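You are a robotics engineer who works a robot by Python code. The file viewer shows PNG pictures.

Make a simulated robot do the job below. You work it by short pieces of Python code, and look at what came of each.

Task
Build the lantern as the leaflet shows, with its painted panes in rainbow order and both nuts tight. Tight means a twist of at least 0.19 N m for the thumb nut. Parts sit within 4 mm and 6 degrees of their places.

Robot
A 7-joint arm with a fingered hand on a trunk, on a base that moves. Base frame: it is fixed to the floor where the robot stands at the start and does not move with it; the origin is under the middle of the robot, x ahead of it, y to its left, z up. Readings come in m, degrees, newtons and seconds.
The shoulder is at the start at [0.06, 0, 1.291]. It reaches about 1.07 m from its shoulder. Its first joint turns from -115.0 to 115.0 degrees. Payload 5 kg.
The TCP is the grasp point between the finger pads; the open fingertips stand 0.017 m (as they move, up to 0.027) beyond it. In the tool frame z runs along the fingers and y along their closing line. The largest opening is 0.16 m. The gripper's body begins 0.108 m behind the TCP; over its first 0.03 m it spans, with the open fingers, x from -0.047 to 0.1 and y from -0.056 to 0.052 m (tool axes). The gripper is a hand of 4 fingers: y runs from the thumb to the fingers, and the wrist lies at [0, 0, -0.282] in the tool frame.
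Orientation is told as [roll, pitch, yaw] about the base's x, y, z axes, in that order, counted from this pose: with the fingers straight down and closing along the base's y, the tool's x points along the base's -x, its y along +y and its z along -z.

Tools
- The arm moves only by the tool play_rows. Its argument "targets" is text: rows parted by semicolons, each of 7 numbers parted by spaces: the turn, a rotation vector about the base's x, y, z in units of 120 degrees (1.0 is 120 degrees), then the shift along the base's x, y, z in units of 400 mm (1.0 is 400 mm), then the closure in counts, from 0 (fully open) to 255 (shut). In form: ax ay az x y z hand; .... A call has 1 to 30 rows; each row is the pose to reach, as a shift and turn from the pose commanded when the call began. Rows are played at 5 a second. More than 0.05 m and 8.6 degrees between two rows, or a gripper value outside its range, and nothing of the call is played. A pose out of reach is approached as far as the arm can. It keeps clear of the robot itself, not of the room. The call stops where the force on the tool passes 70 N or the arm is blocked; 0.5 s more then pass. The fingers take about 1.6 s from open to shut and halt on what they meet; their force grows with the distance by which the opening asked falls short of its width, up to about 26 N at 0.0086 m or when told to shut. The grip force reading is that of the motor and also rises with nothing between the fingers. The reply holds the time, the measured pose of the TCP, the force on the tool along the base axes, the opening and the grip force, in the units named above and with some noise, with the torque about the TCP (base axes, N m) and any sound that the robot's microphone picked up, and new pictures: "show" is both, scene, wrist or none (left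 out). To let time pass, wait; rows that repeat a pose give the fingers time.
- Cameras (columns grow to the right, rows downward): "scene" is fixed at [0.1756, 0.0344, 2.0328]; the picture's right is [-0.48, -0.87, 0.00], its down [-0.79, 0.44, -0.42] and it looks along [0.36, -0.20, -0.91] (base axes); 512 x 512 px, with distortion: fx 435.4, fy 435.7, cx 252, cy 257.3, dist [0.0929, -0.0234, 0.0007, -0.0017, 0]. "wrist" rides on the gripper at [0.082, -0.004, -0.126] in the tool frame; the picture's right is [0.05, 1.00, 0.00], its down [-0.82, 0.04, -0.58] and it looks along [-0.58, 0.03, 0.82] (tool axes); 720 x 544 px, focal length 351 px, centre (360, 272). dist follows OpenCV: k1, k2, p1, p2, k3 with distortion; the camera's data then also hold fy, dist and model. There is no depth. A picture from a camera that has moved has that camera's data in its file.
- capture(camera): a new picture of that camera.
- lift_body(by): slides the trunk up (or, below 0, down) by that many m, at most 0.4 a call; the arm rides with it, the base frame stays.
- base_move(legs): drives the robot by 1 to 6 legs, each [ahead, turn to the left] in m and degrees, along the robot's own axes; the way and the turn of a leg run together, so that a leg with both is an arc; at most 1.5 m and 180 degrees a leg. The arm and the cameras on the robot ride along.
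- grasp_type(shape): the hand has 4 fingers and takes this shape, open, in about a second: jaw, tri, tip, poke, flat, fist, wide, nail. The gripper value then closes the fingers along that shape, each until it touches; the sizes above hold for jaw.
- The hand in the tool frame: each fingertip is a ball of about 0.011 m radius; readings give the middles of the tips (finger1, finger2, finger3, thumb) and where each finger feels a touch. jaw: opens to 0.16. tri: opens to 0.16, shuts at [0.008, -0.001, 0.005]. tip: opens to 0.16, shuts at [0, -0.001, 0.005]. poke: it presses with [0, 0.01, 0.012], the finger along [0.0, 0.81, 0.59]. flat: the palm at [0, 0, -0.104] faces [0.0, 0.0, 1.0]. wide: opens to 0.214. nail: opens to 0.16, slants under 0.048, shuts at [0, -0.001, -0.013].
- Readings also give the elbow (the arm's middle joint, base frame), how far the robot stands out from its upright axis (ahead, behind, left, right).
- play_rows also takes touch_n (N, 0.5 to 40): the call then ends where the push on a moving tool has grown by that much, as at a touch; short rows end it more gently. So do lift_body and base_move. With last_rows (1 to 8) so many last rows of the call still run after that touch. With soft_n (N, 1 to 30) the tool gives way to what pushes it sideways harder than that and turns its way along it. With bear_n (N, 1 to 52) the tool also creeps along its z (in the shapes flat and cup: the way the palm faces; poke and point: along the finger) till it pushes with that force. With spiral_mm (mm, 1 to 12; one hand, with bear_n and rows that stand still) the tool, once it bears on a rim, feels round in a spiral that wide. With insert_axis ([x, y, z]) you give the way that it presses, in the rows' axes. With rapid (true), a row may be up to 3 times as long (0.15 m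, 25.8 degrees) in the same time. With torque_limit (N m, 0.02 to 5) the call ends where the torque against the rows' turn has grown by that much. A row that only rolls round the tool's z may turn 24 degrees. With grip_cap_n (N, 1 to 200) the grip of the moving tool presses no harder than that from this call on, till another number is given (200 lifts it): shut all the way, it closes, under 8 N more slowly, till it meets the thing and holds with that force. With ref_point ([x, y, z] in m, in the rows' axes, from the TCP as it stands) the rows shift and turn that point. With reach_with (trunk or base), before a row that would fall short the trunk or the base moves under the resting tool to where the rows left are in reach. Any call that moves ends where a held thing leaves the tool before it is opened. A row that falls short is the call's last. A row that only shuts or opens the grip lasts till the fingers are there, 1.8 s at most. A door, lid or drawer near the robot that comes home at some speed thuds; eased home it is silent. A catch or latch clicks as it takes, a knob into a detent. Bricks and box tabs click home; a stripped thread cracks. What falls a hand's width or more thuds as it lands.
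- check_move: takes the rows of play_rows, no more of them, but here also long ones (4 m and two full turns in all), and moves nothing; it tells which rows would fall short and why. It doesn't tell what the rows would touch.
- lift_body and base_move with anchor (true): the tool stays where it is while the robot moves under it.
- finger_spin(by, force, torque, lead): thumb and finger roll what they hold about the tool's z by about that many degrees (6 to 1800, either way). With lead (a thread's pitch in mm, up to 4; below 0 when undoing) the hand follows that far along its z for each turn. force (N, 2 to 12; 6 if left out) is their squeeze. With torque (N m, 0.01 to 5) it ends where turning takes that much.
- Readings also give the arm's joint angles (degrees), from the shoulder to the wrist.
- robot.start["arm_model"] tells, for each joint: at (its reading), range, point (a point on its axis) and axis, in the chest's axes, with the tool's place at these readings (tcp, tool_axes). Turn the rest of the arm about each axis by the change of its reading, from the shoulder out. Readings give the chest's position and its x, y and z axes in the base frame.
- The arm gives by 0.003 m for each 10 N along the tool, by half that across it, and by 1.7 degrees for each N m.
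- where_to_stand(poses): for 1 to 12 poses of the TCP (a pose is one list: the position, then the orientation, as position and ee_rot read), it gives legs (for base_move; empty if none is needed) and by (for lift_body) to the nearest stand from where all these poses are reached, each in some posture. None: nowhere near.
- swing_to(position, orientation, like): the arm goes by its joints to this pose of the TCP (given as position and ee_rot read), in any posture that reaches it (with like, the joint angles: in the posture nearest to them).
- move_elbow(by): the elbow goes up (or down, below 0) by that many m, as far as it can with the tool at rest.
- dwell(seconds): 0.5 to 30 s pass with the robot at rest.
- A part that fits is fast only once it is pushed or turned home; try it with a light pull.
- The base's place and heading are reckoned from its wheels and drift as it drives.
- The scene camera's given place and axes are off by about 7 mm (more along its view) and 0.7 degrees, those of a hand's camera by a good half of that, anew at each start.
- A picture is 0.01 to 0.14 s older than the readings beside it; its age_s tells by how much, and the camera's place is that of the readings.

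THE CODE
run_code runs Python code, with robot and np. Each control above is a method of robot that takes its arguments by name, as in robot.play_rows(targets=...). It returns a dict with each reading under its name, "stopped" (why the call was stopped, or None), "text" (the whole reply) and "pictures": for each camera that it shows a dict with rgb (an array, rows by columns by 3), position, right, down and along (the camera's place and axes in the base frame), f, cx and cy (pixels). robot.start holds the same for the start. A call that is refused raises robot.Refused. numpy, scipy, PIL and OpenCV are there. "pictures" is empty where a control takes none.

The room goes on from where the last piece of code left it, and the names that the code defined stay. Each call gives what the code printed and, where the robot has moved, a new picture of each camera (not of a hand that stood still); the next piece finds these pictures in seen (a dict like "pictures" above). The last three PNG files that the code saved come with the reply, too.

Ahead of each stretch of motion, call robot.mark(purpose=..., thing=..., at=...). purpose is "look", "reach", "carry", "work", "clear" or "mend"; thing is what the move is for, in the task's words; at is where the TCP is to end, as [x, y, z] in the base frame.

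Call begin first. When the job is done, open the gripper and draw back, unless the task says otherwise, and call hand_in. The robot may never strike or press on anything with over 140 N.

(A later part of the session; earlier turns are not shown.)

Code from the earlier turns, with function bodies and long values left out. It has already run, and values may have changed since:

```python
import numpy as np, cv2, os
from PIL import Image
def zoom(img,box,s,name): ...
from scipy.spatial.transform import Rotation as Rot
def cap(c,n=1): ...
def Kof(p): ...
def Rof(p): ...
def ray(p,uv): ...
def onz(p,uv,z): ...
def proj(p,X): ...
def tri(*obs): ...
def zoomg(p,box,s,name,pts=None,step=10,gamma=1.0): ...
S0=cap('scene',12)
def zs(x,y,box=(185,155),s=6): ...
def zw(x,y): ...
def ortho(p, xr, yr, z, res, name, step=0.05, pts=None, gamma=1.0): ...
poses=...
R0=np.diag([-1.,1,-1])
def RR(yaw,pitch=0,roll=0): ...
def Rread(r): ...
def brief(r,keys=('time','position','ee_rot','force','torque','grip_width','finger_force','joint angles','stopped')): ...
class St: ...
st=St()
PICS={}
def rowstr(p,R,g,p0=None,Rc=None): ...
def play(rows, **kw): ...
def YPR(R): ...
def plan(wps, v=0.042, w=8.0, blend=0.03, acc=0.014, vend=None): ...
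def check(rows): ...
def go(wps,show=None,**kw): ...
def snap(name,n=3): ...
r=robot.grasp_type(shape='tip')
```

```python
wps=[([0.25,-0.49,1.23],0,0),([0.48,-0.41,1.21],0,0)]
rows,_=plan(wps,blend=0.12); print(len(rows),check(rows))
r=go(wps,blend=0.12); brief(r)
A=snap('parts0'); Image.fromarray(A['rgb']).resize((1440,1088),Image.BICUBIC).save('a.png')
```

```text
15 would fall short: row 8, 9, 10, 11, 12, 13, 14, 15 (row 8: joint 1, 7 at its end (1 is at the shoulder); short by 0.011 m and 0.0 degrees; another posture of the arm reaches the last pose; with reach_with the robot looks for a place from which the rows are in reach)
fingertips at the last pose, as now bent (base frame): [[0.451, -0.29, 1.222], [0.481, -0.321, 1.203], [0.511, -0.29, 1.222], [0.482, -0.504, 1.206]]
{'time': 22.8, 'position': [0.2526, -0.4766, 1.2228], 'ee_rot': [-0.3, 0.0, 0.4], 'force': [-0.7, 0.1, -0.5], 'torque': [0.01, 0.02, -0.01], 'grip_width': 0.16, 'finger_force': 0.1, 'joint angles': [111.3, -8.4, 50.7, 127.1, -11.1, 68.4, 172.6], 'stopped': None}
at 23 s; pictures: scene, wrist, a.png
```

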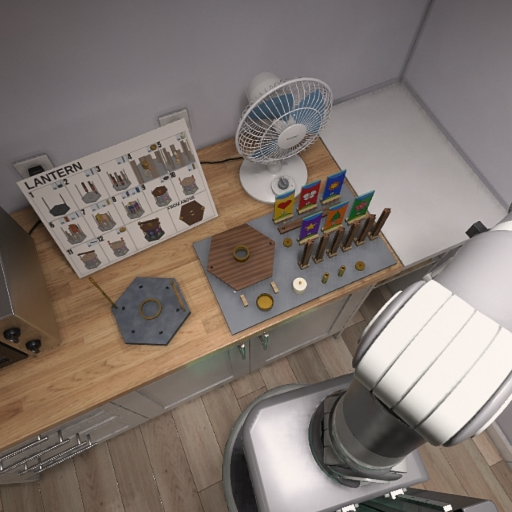

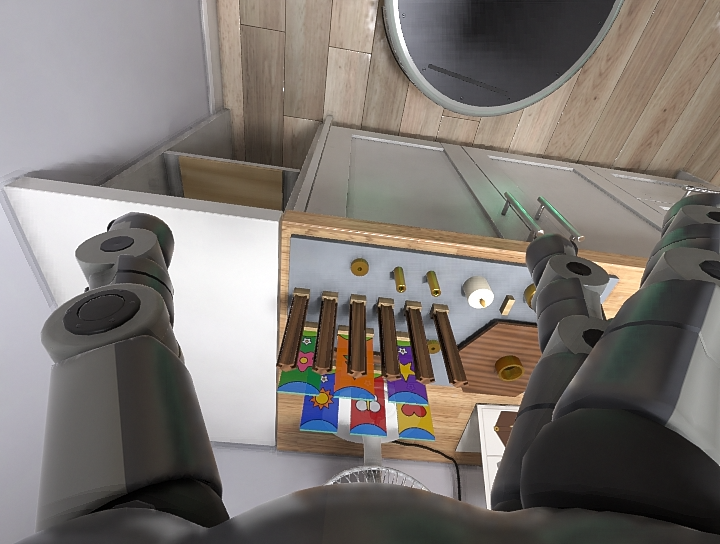

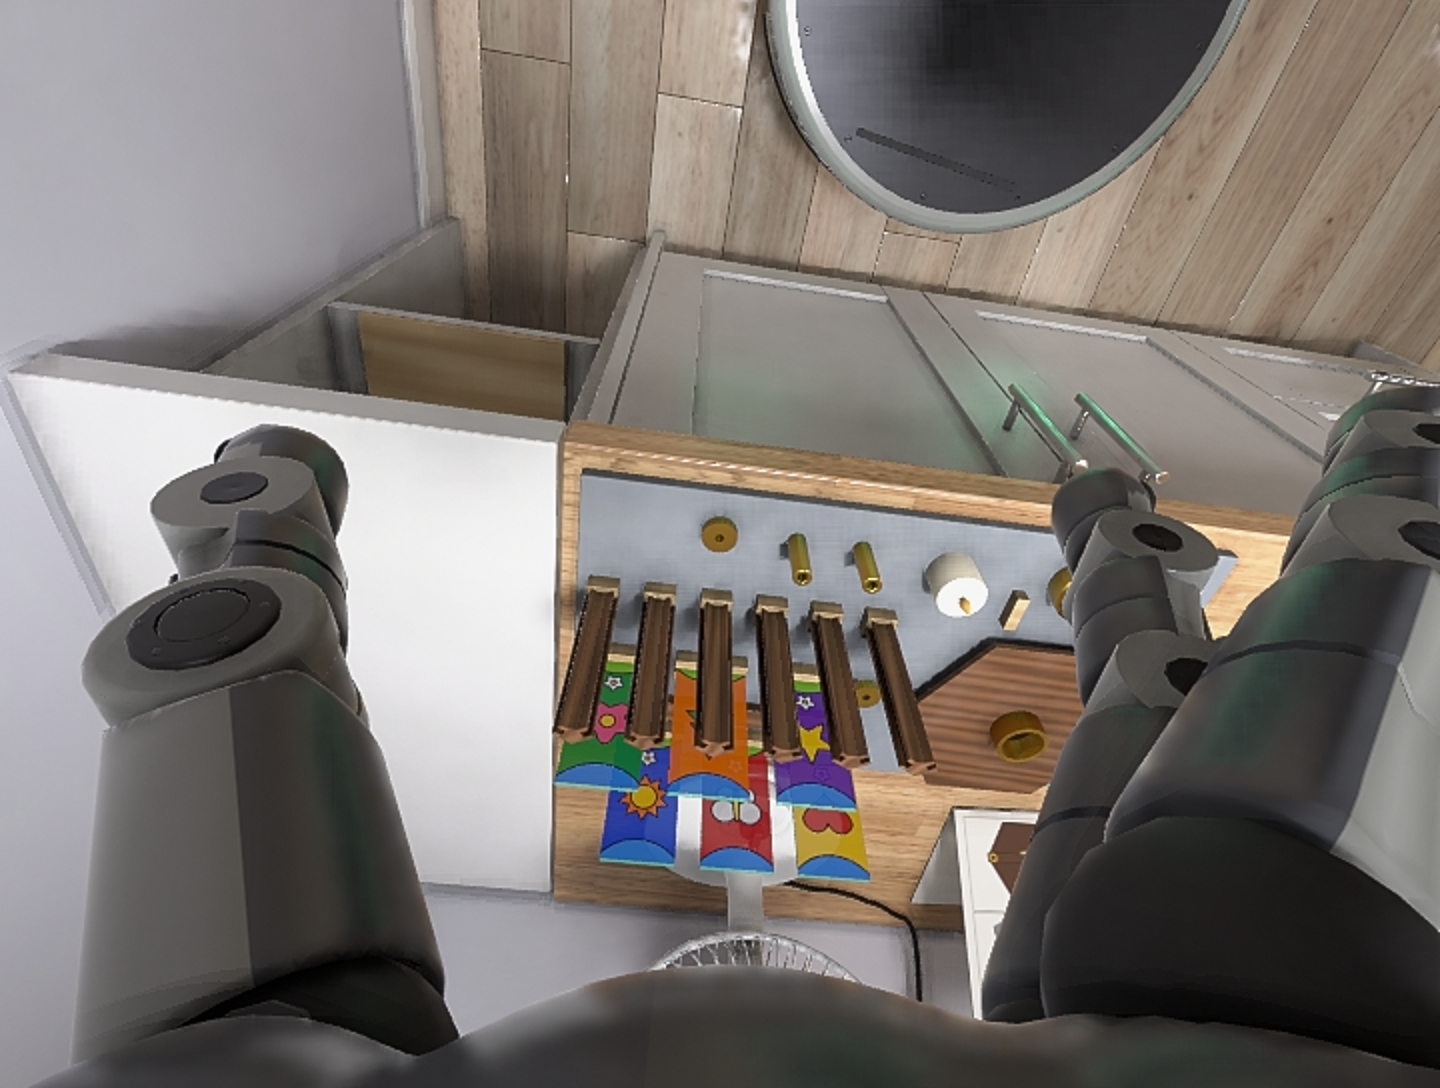

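```python
print(r['text'])
AM=robot.start['arm_model']
Q0=np.array(AM['at']);PT=np.array(AM['point']);AX=np.array(AM['axis']);AX/=np.linalg.norm(AX,axis=1)[:,None];LIM=np.array(AM['range'])
CH=np.array(r['chest position']);CA=np.array(r['chest axes']).T
def fk(q,full=False):
    R=np.eye(3);t=np.zeros(3);J=[]
    for i in range(7):
        J.append(CH+CA@(R@PT[i]+t))
        Ri=Rot.from_rotvec(AX[i]*np.radians(q[i]-Q0[i])).as_matrix()
        t=t+R@(PT[i]-Ri@PT[i]);R=R@Ri
    p=CH+CA@(R@np.array(AM['tcp'])+t);Rt=CA@R@np.array(AM['tool_axes']).T
    return (p,Rt,np.array(J)) if full else (p,Rt)
p,Rt=fk(r['joint angles']);print(p,YPR(Rt))
from scipy.optimize import least_squares
def ik(p,R,q0,wq=None,qn=None):
    def f(q):
        pp,Rt=fk(q); return np.r_[(pp-p)*1000,np.degrees(Rot.from_matrix(Rt@R.T).as_rotvec())*5,0.02*q[2]]
    s=least_squares(f,q0); return s.x,np.abs(s.fun[:6]).max()
for P in [(0.53,-0.33,1.05),(0.51,-0.55,1.05),(0.68,-0.51,1.03),(0.62,0.095,1.06),(0.49,-0.18,0.93)]:
    q,e=ik(np.array(P),RR(180),np.array([0,30,0,90,0,60,0.])); print(P,q.round(0),round(e,2))
```

```text
time: 22.8
position: [0.2526, -0.4766, 1.2228]
ee_rot: [-0.3, 0.0, 0.4]
force: [-0.7, 0.1, -0.5]
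torque: [0.01, 0.02, -0.01]
grip_width: 0.16
finger_force: 0.1
shape: tip
fingertips: [[0.0308, 0.1247, -0.0145], [-0.0002, 0.0898, 0.0069], [-0.0297, 0.1249, -0.0153], [0.0001, -0.0926, 0.0031]]
joint angles: [111.3, -8.4, 50.7, 127.1, -11.1, 68.4, 172.6]
elbow: [0.1733, -0.1291, 1.6766]
out of reach, approached as far as the arm can: row 8 (row 8: joint 1, 7 at its end (1 is at the shoulder); short by 0.009 m and 0.0 degrees)
joints allow a turn about the tool's z of: [0.0, -350.0]
trunk travel left (down, up): [-0.9, 0.09]
robot x, y, heading: [0.074, -0.1223, -13.4]
stands out: [0.317, 0.302, 0.345, 0.41]
chest position: [0.0727, -0.124, 1.2903]
chest axes: [[0.973, -0.2308, 0.0001], [0.2308, 0.973, -0.0001], [-0.0001, 0.0001, 1.0]]
[ 0.2523 -0.4771  1.2229] [ 0.3487 -0.0934 -0.2168]
(0.53, -0.33, 1.05) [ 12.  23.  -0. 122. -10.  40.  54.] 0.0
(0.51, -0.55, 1.05) [ 34.  35.   0. 100. -14.  52.  29.] 0.0
(0.68, -0.51, 1.03) [ 21.  50.  -0.  76. -17.  63.  39.] 0.0
(0.62, 0.095, 1.06) [-39.  32.   0. 104. -14.  51. 102.] 0.0
(0.49, -0.18, 0.93) [ -7.  34.  -0. 135.  -3.  13.  80.] 0.0
at 23 s; pictures: none, as the robot has not moved
```

```python
st.p=np.array(r['position']); st.R=Rread(r)
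A=snap('parts0',8)
zoomg(A,(270,280,480,450),6.5,'a.png',gamma=0.7)
```

```text
at 23 s; pictures: a.png
```

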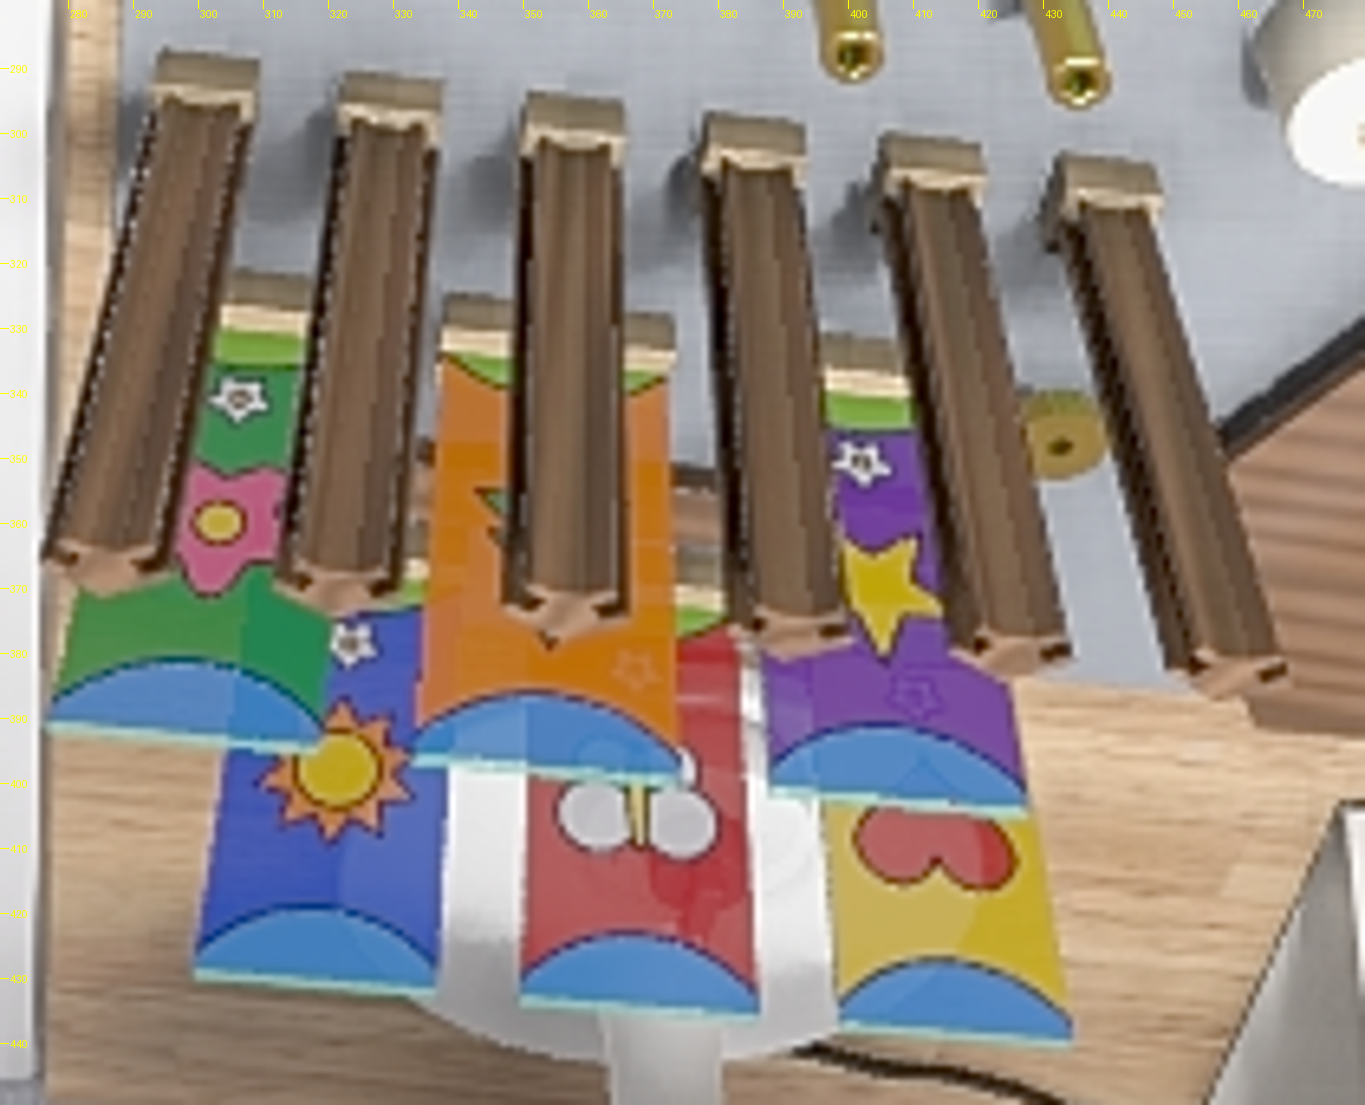

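```python
def go(wps,chk=True,**kw):
    pk={k:kw.pop(k) for k in ('v','w','blend','acc') if k in kw}
    if pk.get('w',8)>8.5 or pk.get('v',0)>0.05: kw['rapid']=True
    rows,yaw=plan(wps,**pk)
    if chk:
        t=check(rows)
        if 'would fall short' in t and not t.startswith('no'): raise Exception('NOT MOVED: '+t)
    nch=int(np.ceil(len(rows)/30)); size=int(np.ceil(len(rows)/nch))
    for i in range(0,len(rows),size):
        r=play(rows[i:i+size],**kw)
        if r['stopped']: print('STOPPED',r['stopped']); break
        if 'out of reach' in r['text']:
            print(r['text']); st.p=np.array(r['position']); st.R=Rread(r); raise Exception('short')
    e=YPR(st.R)[0]; st.yaw=yaw+((e-yaw+180)%360-180)
    return r
wps=[([0.42,-0.42,1.22],110,0),([0.52,-0.28,1.21],190,0),([0.56,0.07,1.20],360,0)]
rows,_=plan(wps,blend=0.1,w=13); print(len(rows),check(rows))
```

```text
31 would fall short: row 16, 17, 18, 19, 20, 21, 22, 23, 24, 25, 26, 27 (row 16: joint 7 at its end (1 is at the shoulder); short by 0.034 m and 220.0 degrees; another posture of the arm reaches the last pose; with reach_with the robot looks for a place from which the rows are in reach)
fingertips at the last pose, as now bent (base frame): [[0.533, 0.195, 1.218], [0.563, 0.16, 1.196], [0.593, 0.195, 1.218], [0.562, -0.023, 1.199]]
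at 23 s; pictures: scene, wrist
```

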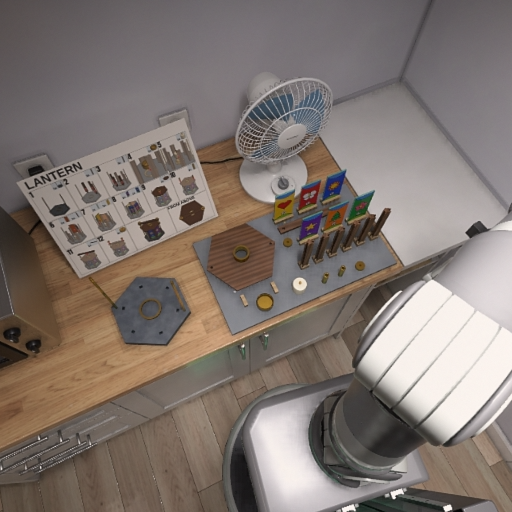

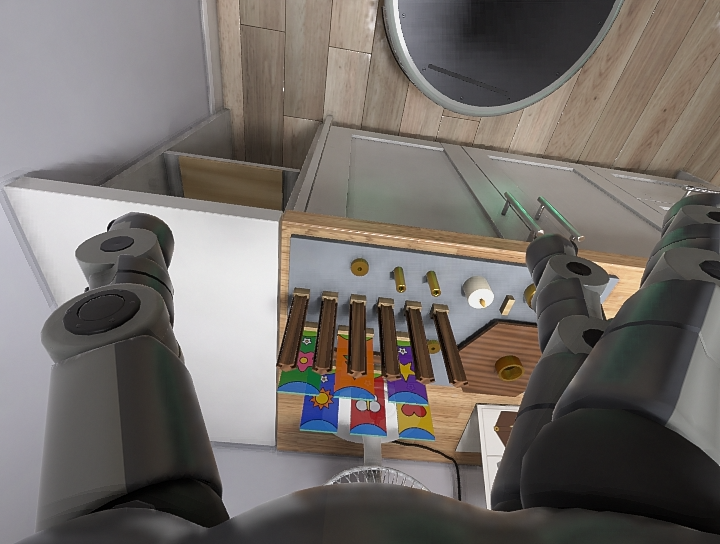

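```python
def rowsstr(rows):
    out=[];prev=np.zeros(3)
    for p,R,g in rows:
        rv=np.degrees(Rot.from_matrix(R@st.R.T).as_rotvec()); a=np.linalg.norm(rv)
        if a>1e-6:
            c=[rv/a*(a+360*k) for k in(-2,-1,0,1)]; rv=min(c,key=lambda x:np.linalg.norm(x-prev))
        prev=rv; d=(np.array(p)-st.p)/0.4
        out.append(' '.join('%.6f'%v for v in (*(rv/120),*d))+' %.1f'%g)
    return ';'.join(out)
def play(rows,**kw):
    r=robot.play_rows(targets=rowsstr(rows),**kw)
    st.last=r
    if r['stopped'] or kw.get('bear_n') or kw.get('soft_n'):
        st.p=np.array(r['position']); st.R=Rread(r); st.g=rows[-1][2]
    else:
        st.p=np.array(rows[-1][0],float); st.R=rows[-1][1]; st.g=rows[-1][2]
    return r
def check(rows):
    idx=np.unique(np.linspace(0,len(rows)-1,min(len(rows),30)).round().astype(int))
    return robot.check_move(targets=rowsstr([rows[i] for i in idx]))['text']
wps=[([0.40,-0.44,1.22],90,0),([0.52,-0.33,1.21],170,0)]
rows,_=plan(wps,blend=0.1,w=13); print(len(rows),check(rows))
```

```text
16 every row is in reach
fingertips at the last pose, as now bent (base frame): [[0.53, -0.458, 1.228], [0.507, -0.419, 1.206], [0.471, -0.448, 1.228], [0.539, -0.239, 1.209]]
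at 23 s; pictures: scene, wrist
```

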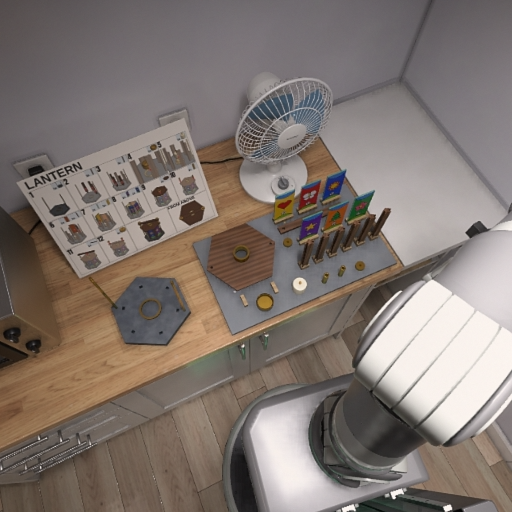

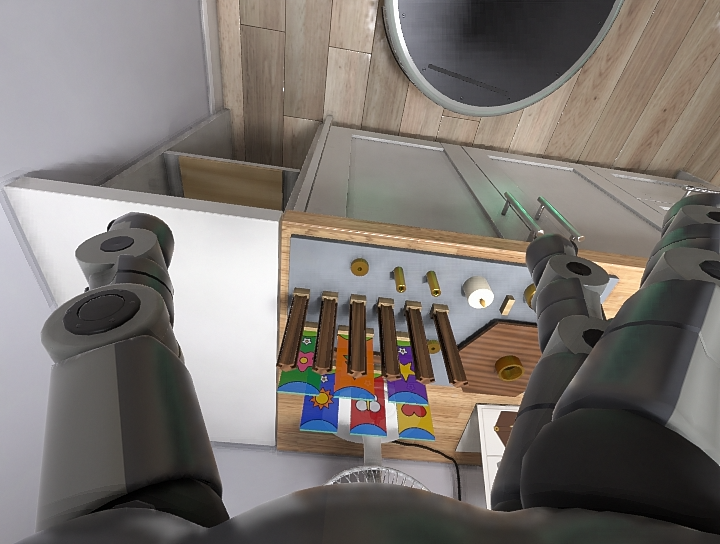

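```python
wps=[([0.40,-0.46,1.22],90,0),([0.54,-0.38,1.20],175,0)]
r=go(wps,blend=0.1,w=13); brief(r)
B=snap('parts1',6); Image.fromarray(B['rgb']).resize((1440,1088),Image.BICUBIC).save('a.png')
wps=[([0.56,0.07,1.20],360,0)]
r=go(wps,w=13); brief(r)
C=snap('base0',6); Image.fromarray(C['rgb']).resize((1440,1088),Image.BICUBIC).save('b.png')
```

```text
{'time': 26.5, 'position': [0.5425, -0.3806, 1.2038], 'ee_rot': [0.3, -0.2, 174.9], 'force': [-0.5, -0.4, -0.1], 'torque': [-0.02, 0.0, 0.02], 'grip_width': 0.16, 'finger_force': 0.0, 'joint angles': [69.5, 23.6, 63.7, 109.2, -44.6, 73.1, 65.5], 'stopped': None}
{'time': 30.2, 'position': [0.5623, 0.0687, 1.2035], 'ee_rot': [-0.1, 0.0, 0.1], 'force': [0.1, 0.7, -0.2], 'torque': [0.02, 0.01, 0.02], 'grip_width': 0.16, 'finger_force': 0.0, 'joint angles': [22.9, 41.2, 84.4, 109.3, -68.6, 85.5, -52.2], 'stopped': None}
at 30 s; pictures: scene, wrist, a.png, b.png
```

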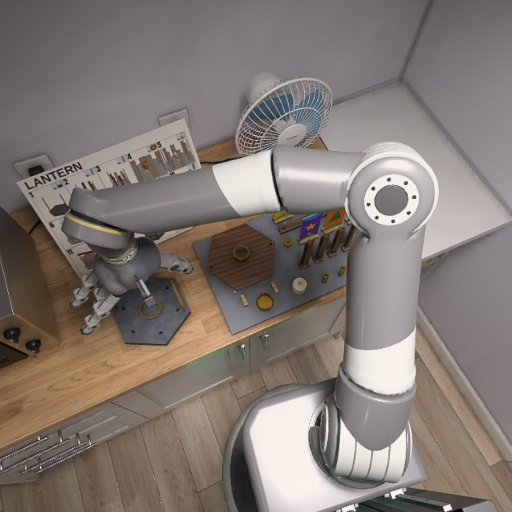

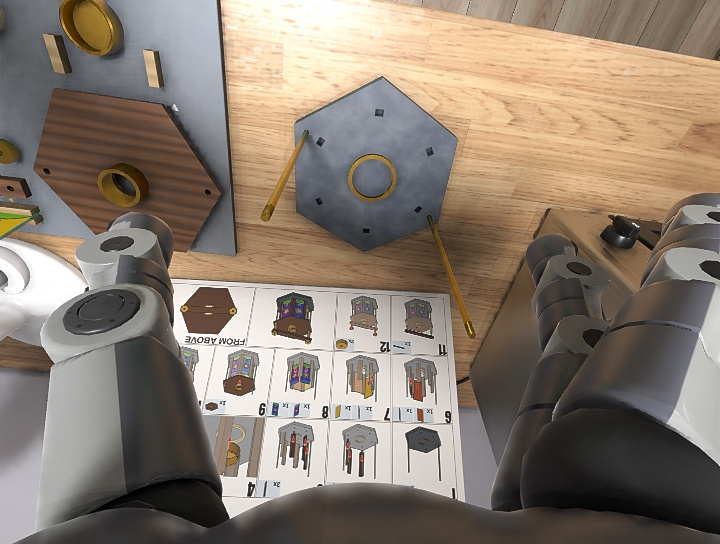

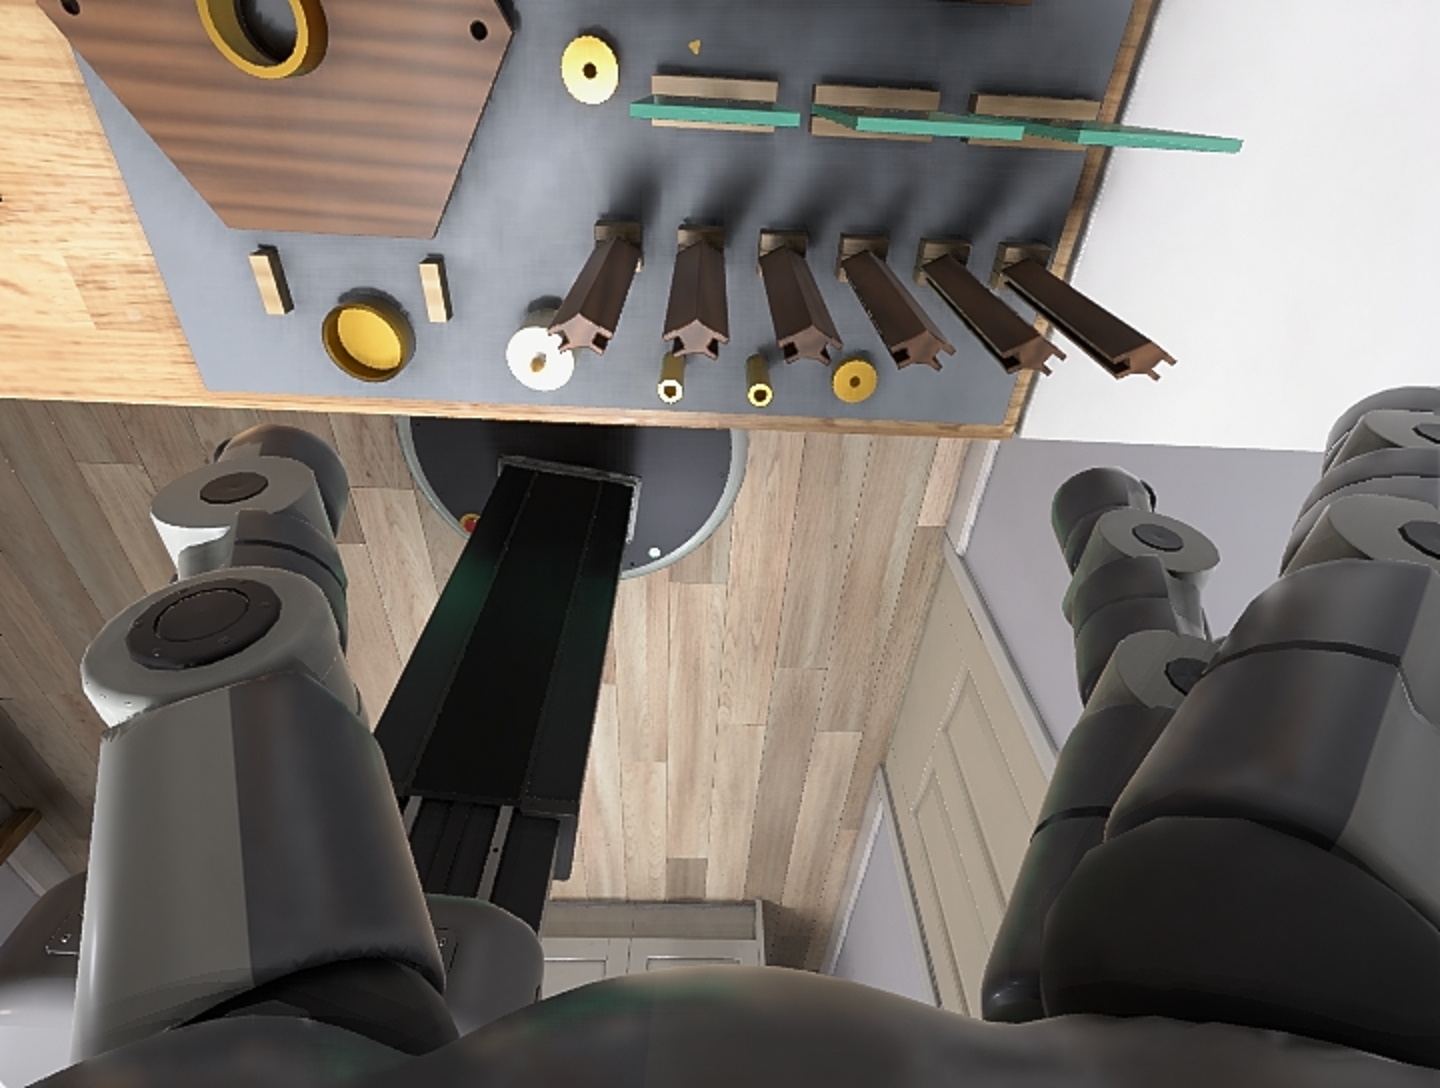

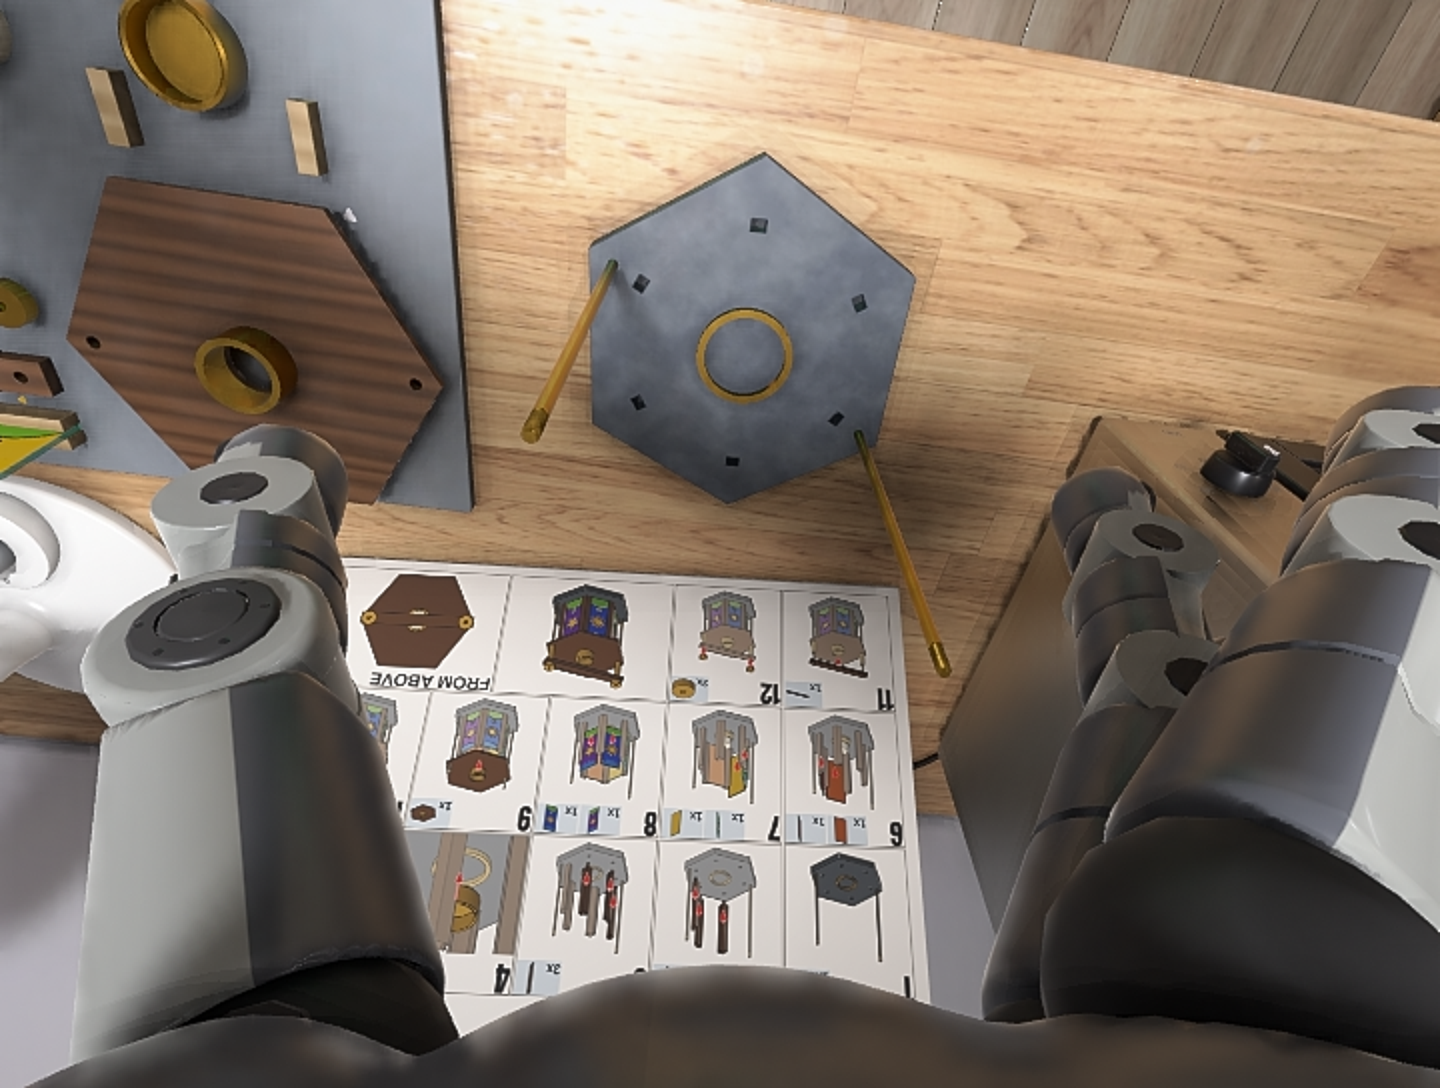

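```python
C=snap('base0',12)
im=Image.fromarray(C['rgb']).crop((165,280,470,505)).rotate(180).resize((1525,1125),Image.LANCZOS); im.save('a.png')
im=Image.fromarray(C['rgb']).crop((260,345,460,425)).rotate(180).resize((1600,640),Image.LANCZOS); im.save('b.png')
zoomg(B,(265,100,600,200),4.8,'c.png',gamma=0.7)
```

```text
at 30 s; pictures: a.png, b.png, c.png
```

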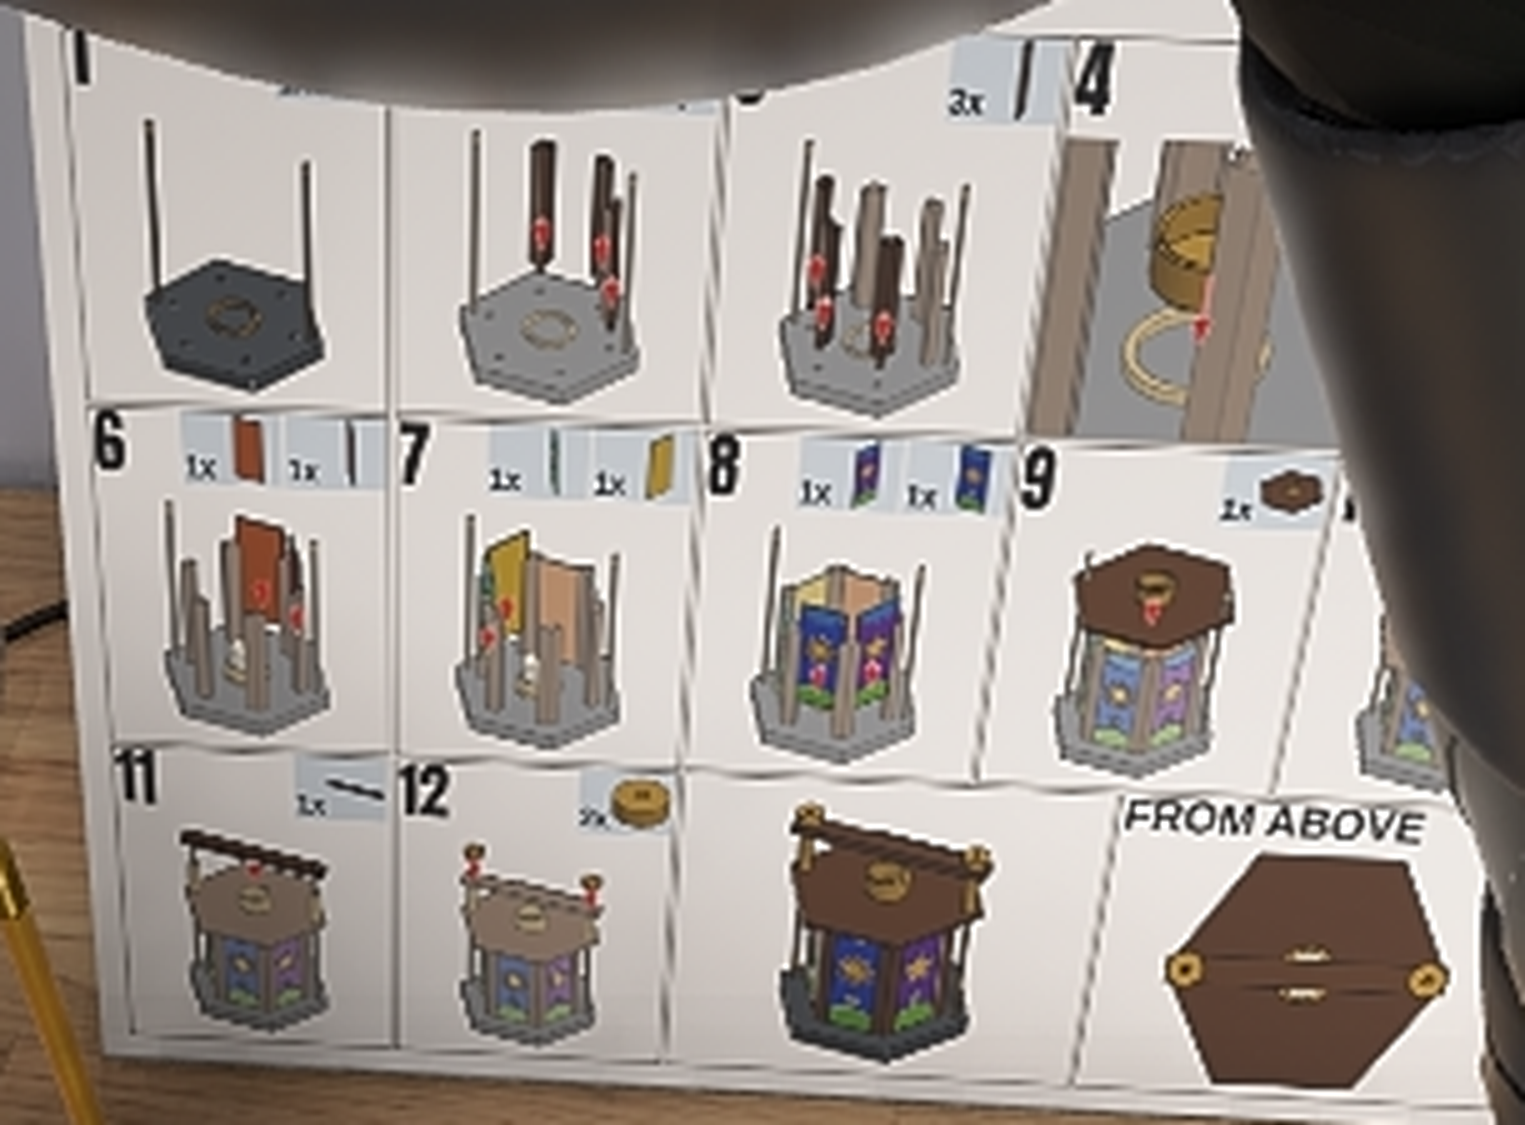

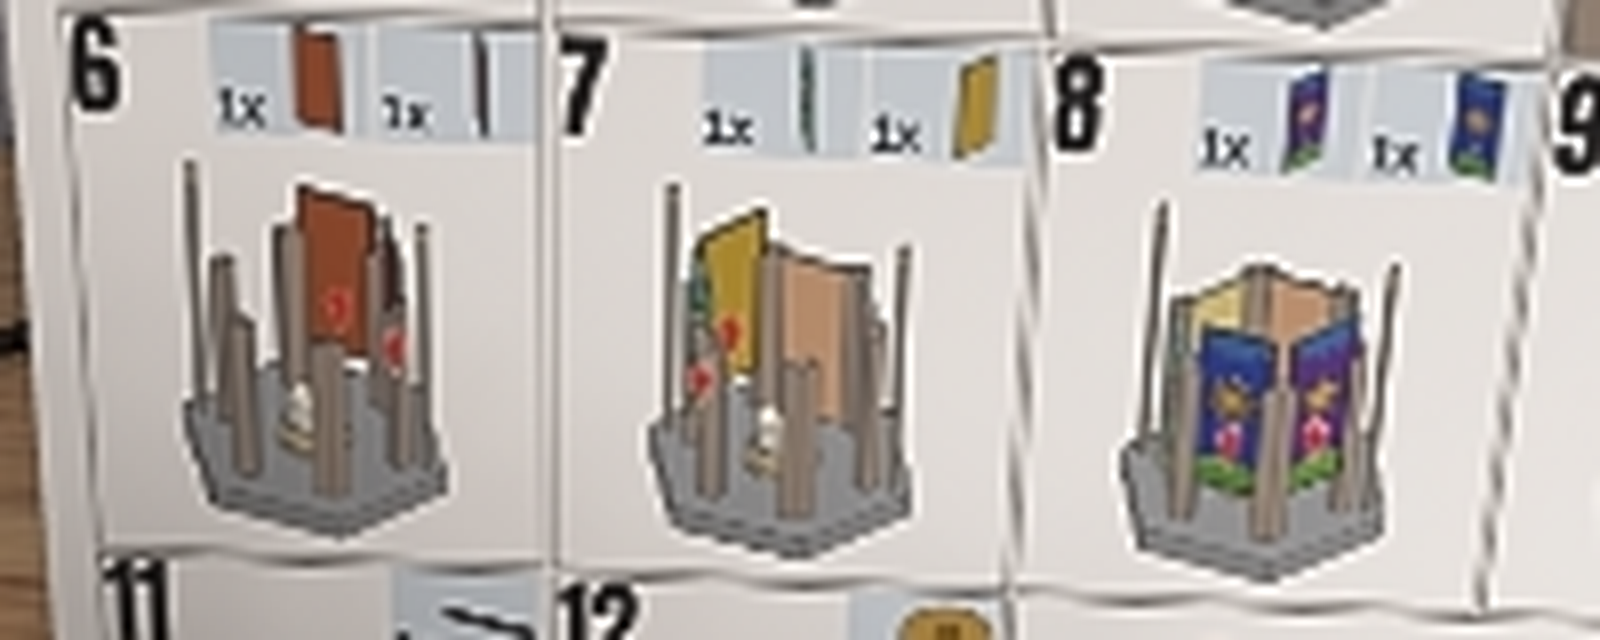

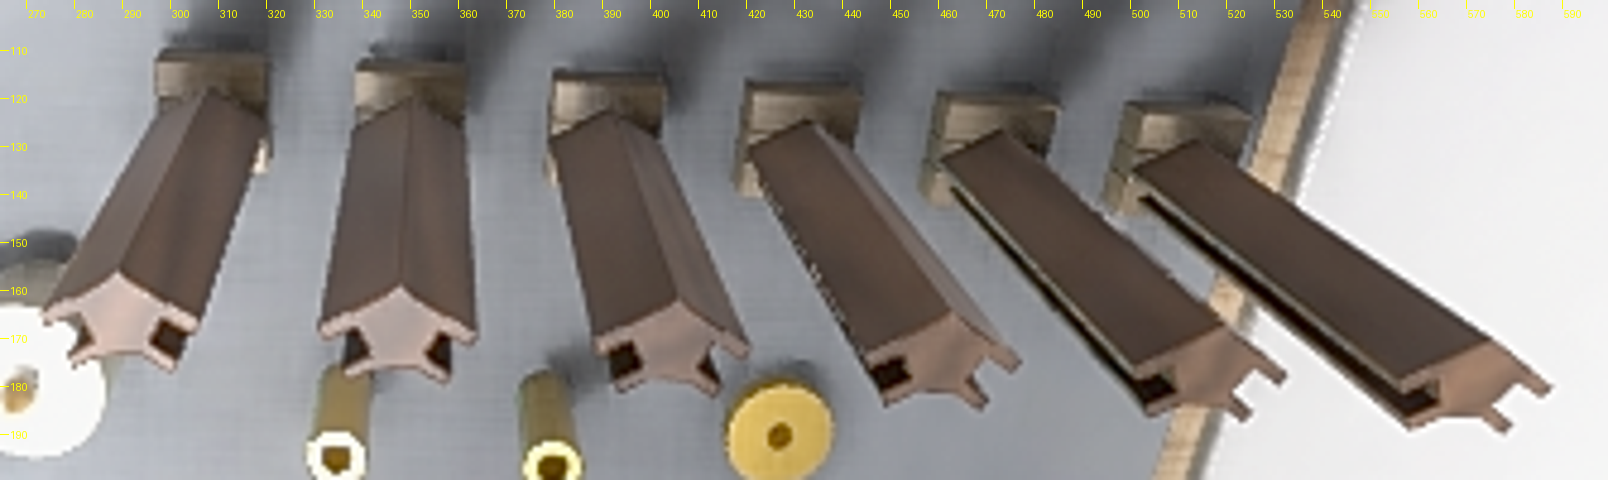

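```python
A=PICS['parts0'];B=PICS['parts1'];C=PICS['base0']
zoomg(C,(0,0,250,250),5.5,'a.png',gamma=0.8)
zoomg(B,(15,0,330,210),4.8,'b.png',gamma=0.8)
zoomg(A,(280,225,560,400),5.2,'c.png',gamma=0.8)
```

```text
at 30 s; pictures: a.png, b.png, c.png
```

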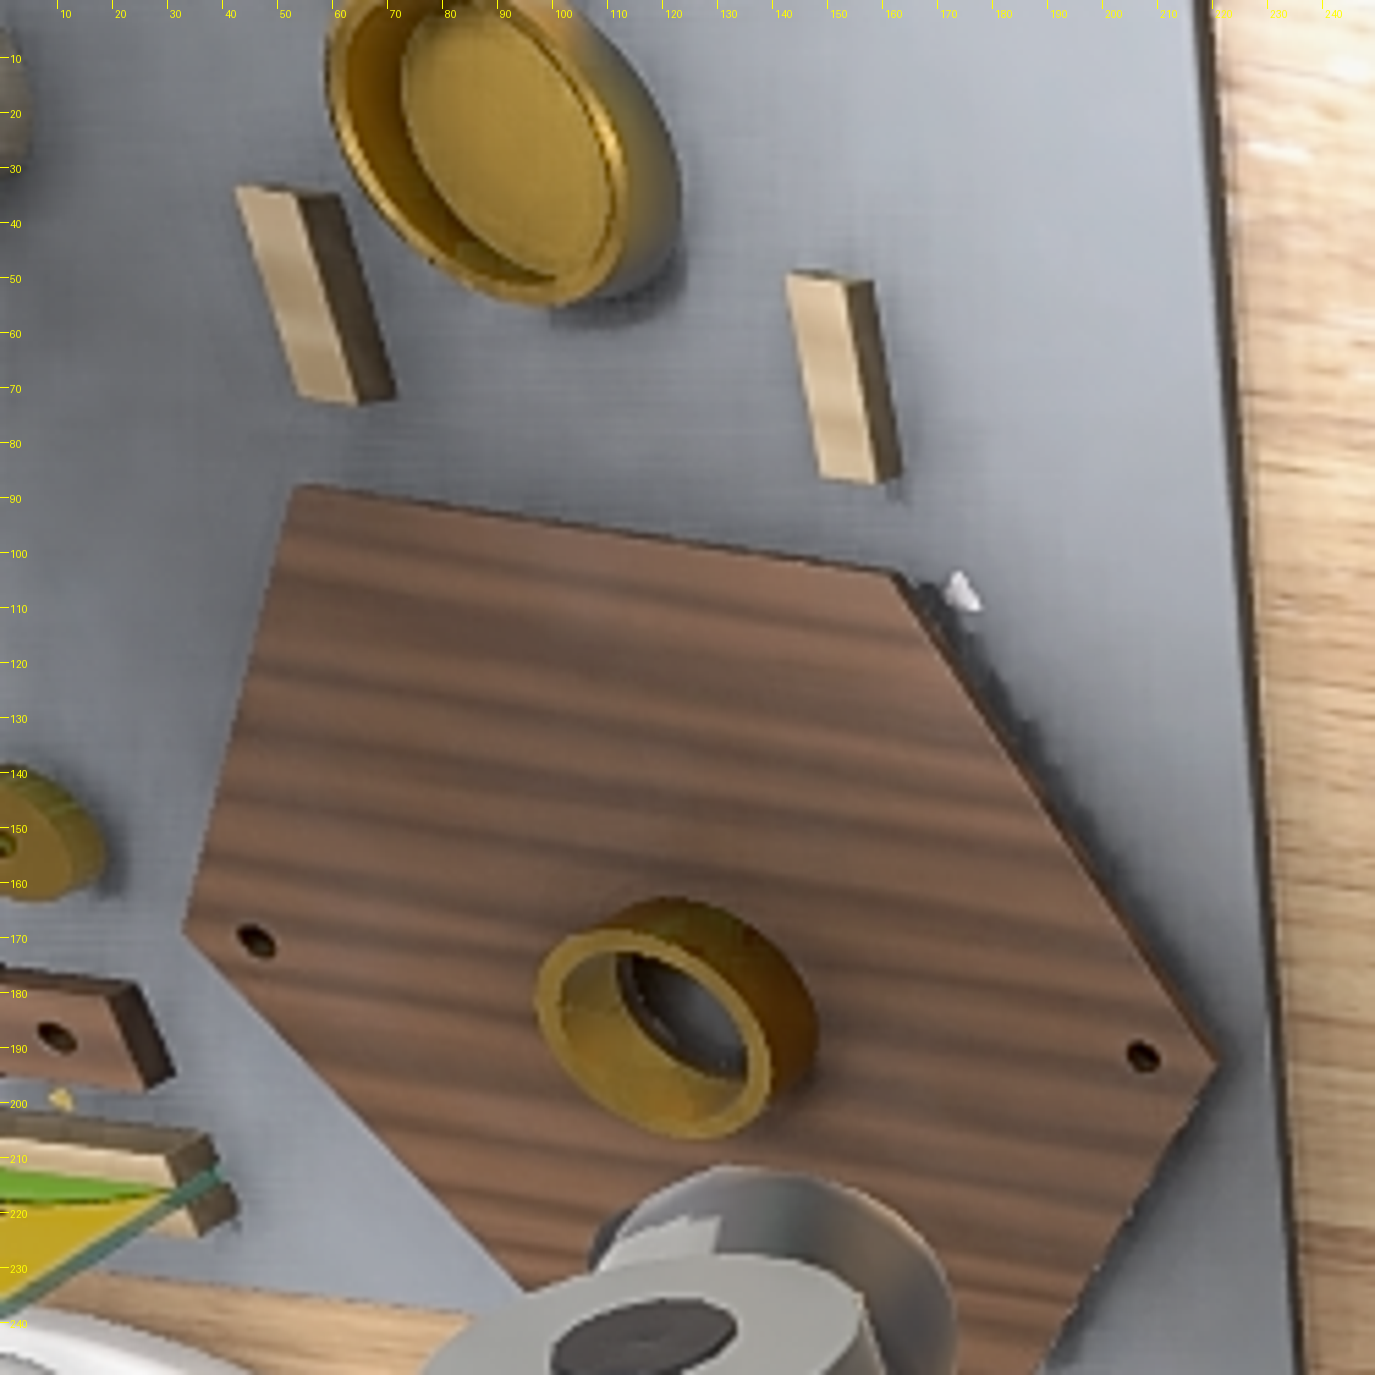

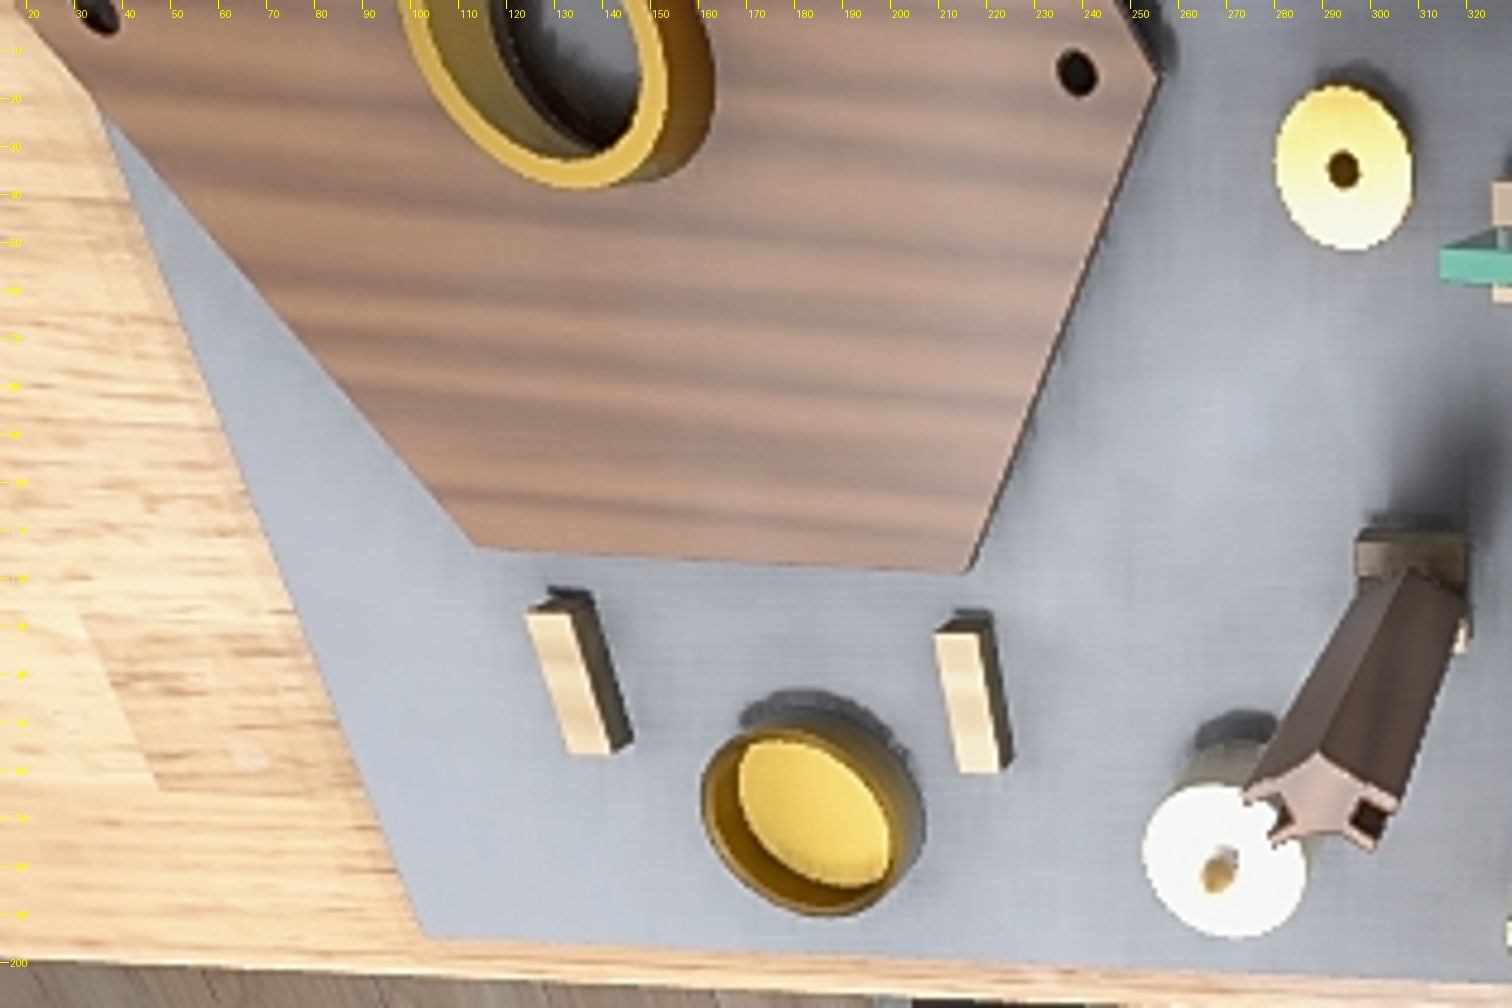

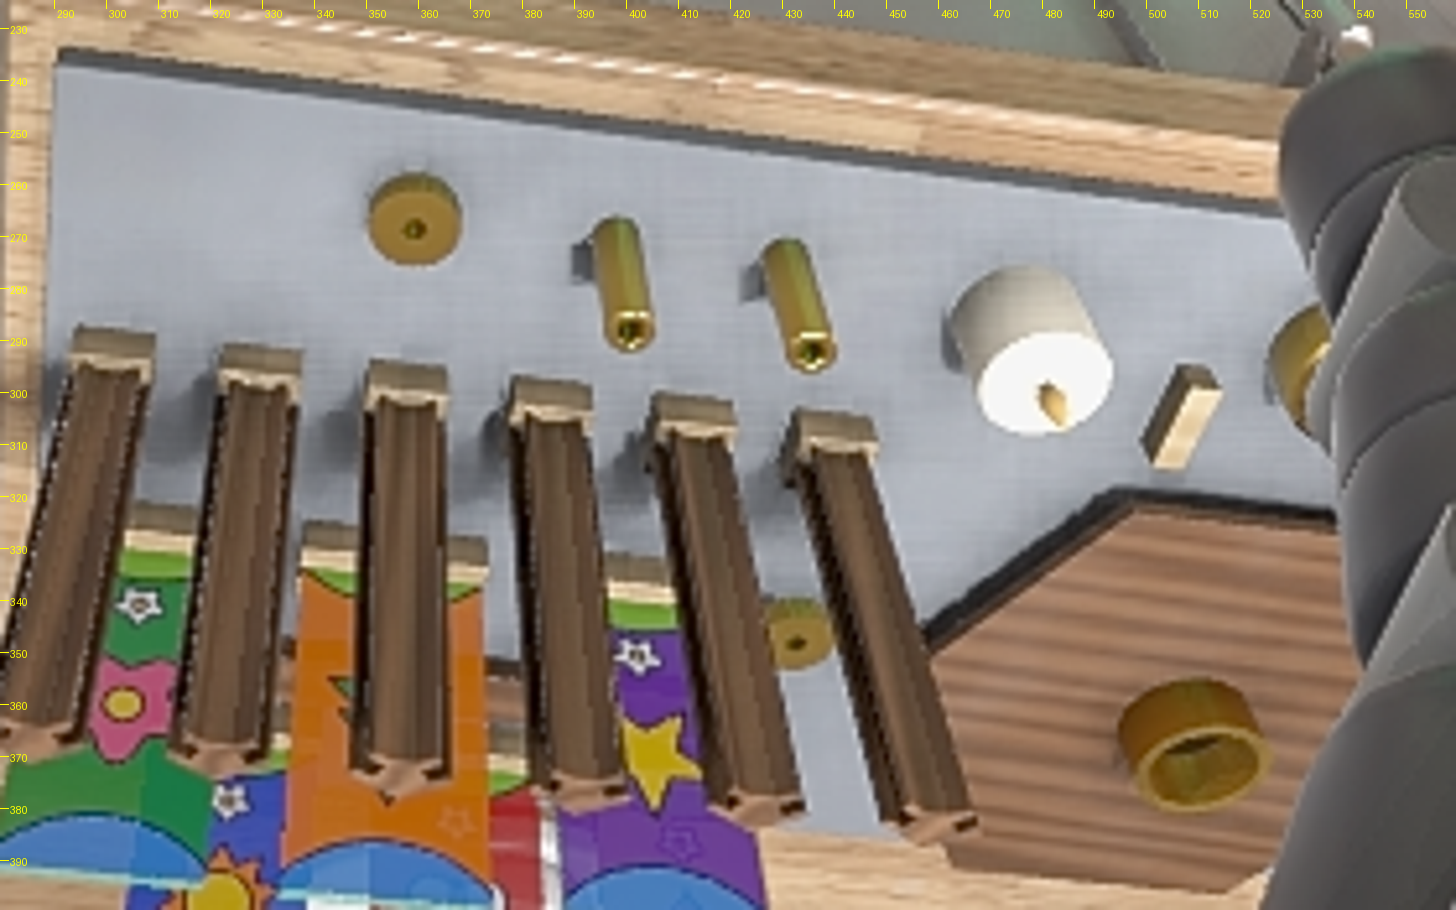

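```python
zoomg(C,(250,60,490,350),4.4,'a.png',gamma=0.8)
zoomg(B,(300,20,640,225),4.6,'b.png',gamma=0.8)
```

```text
at 30 s; pictures: a.png, b.png
```

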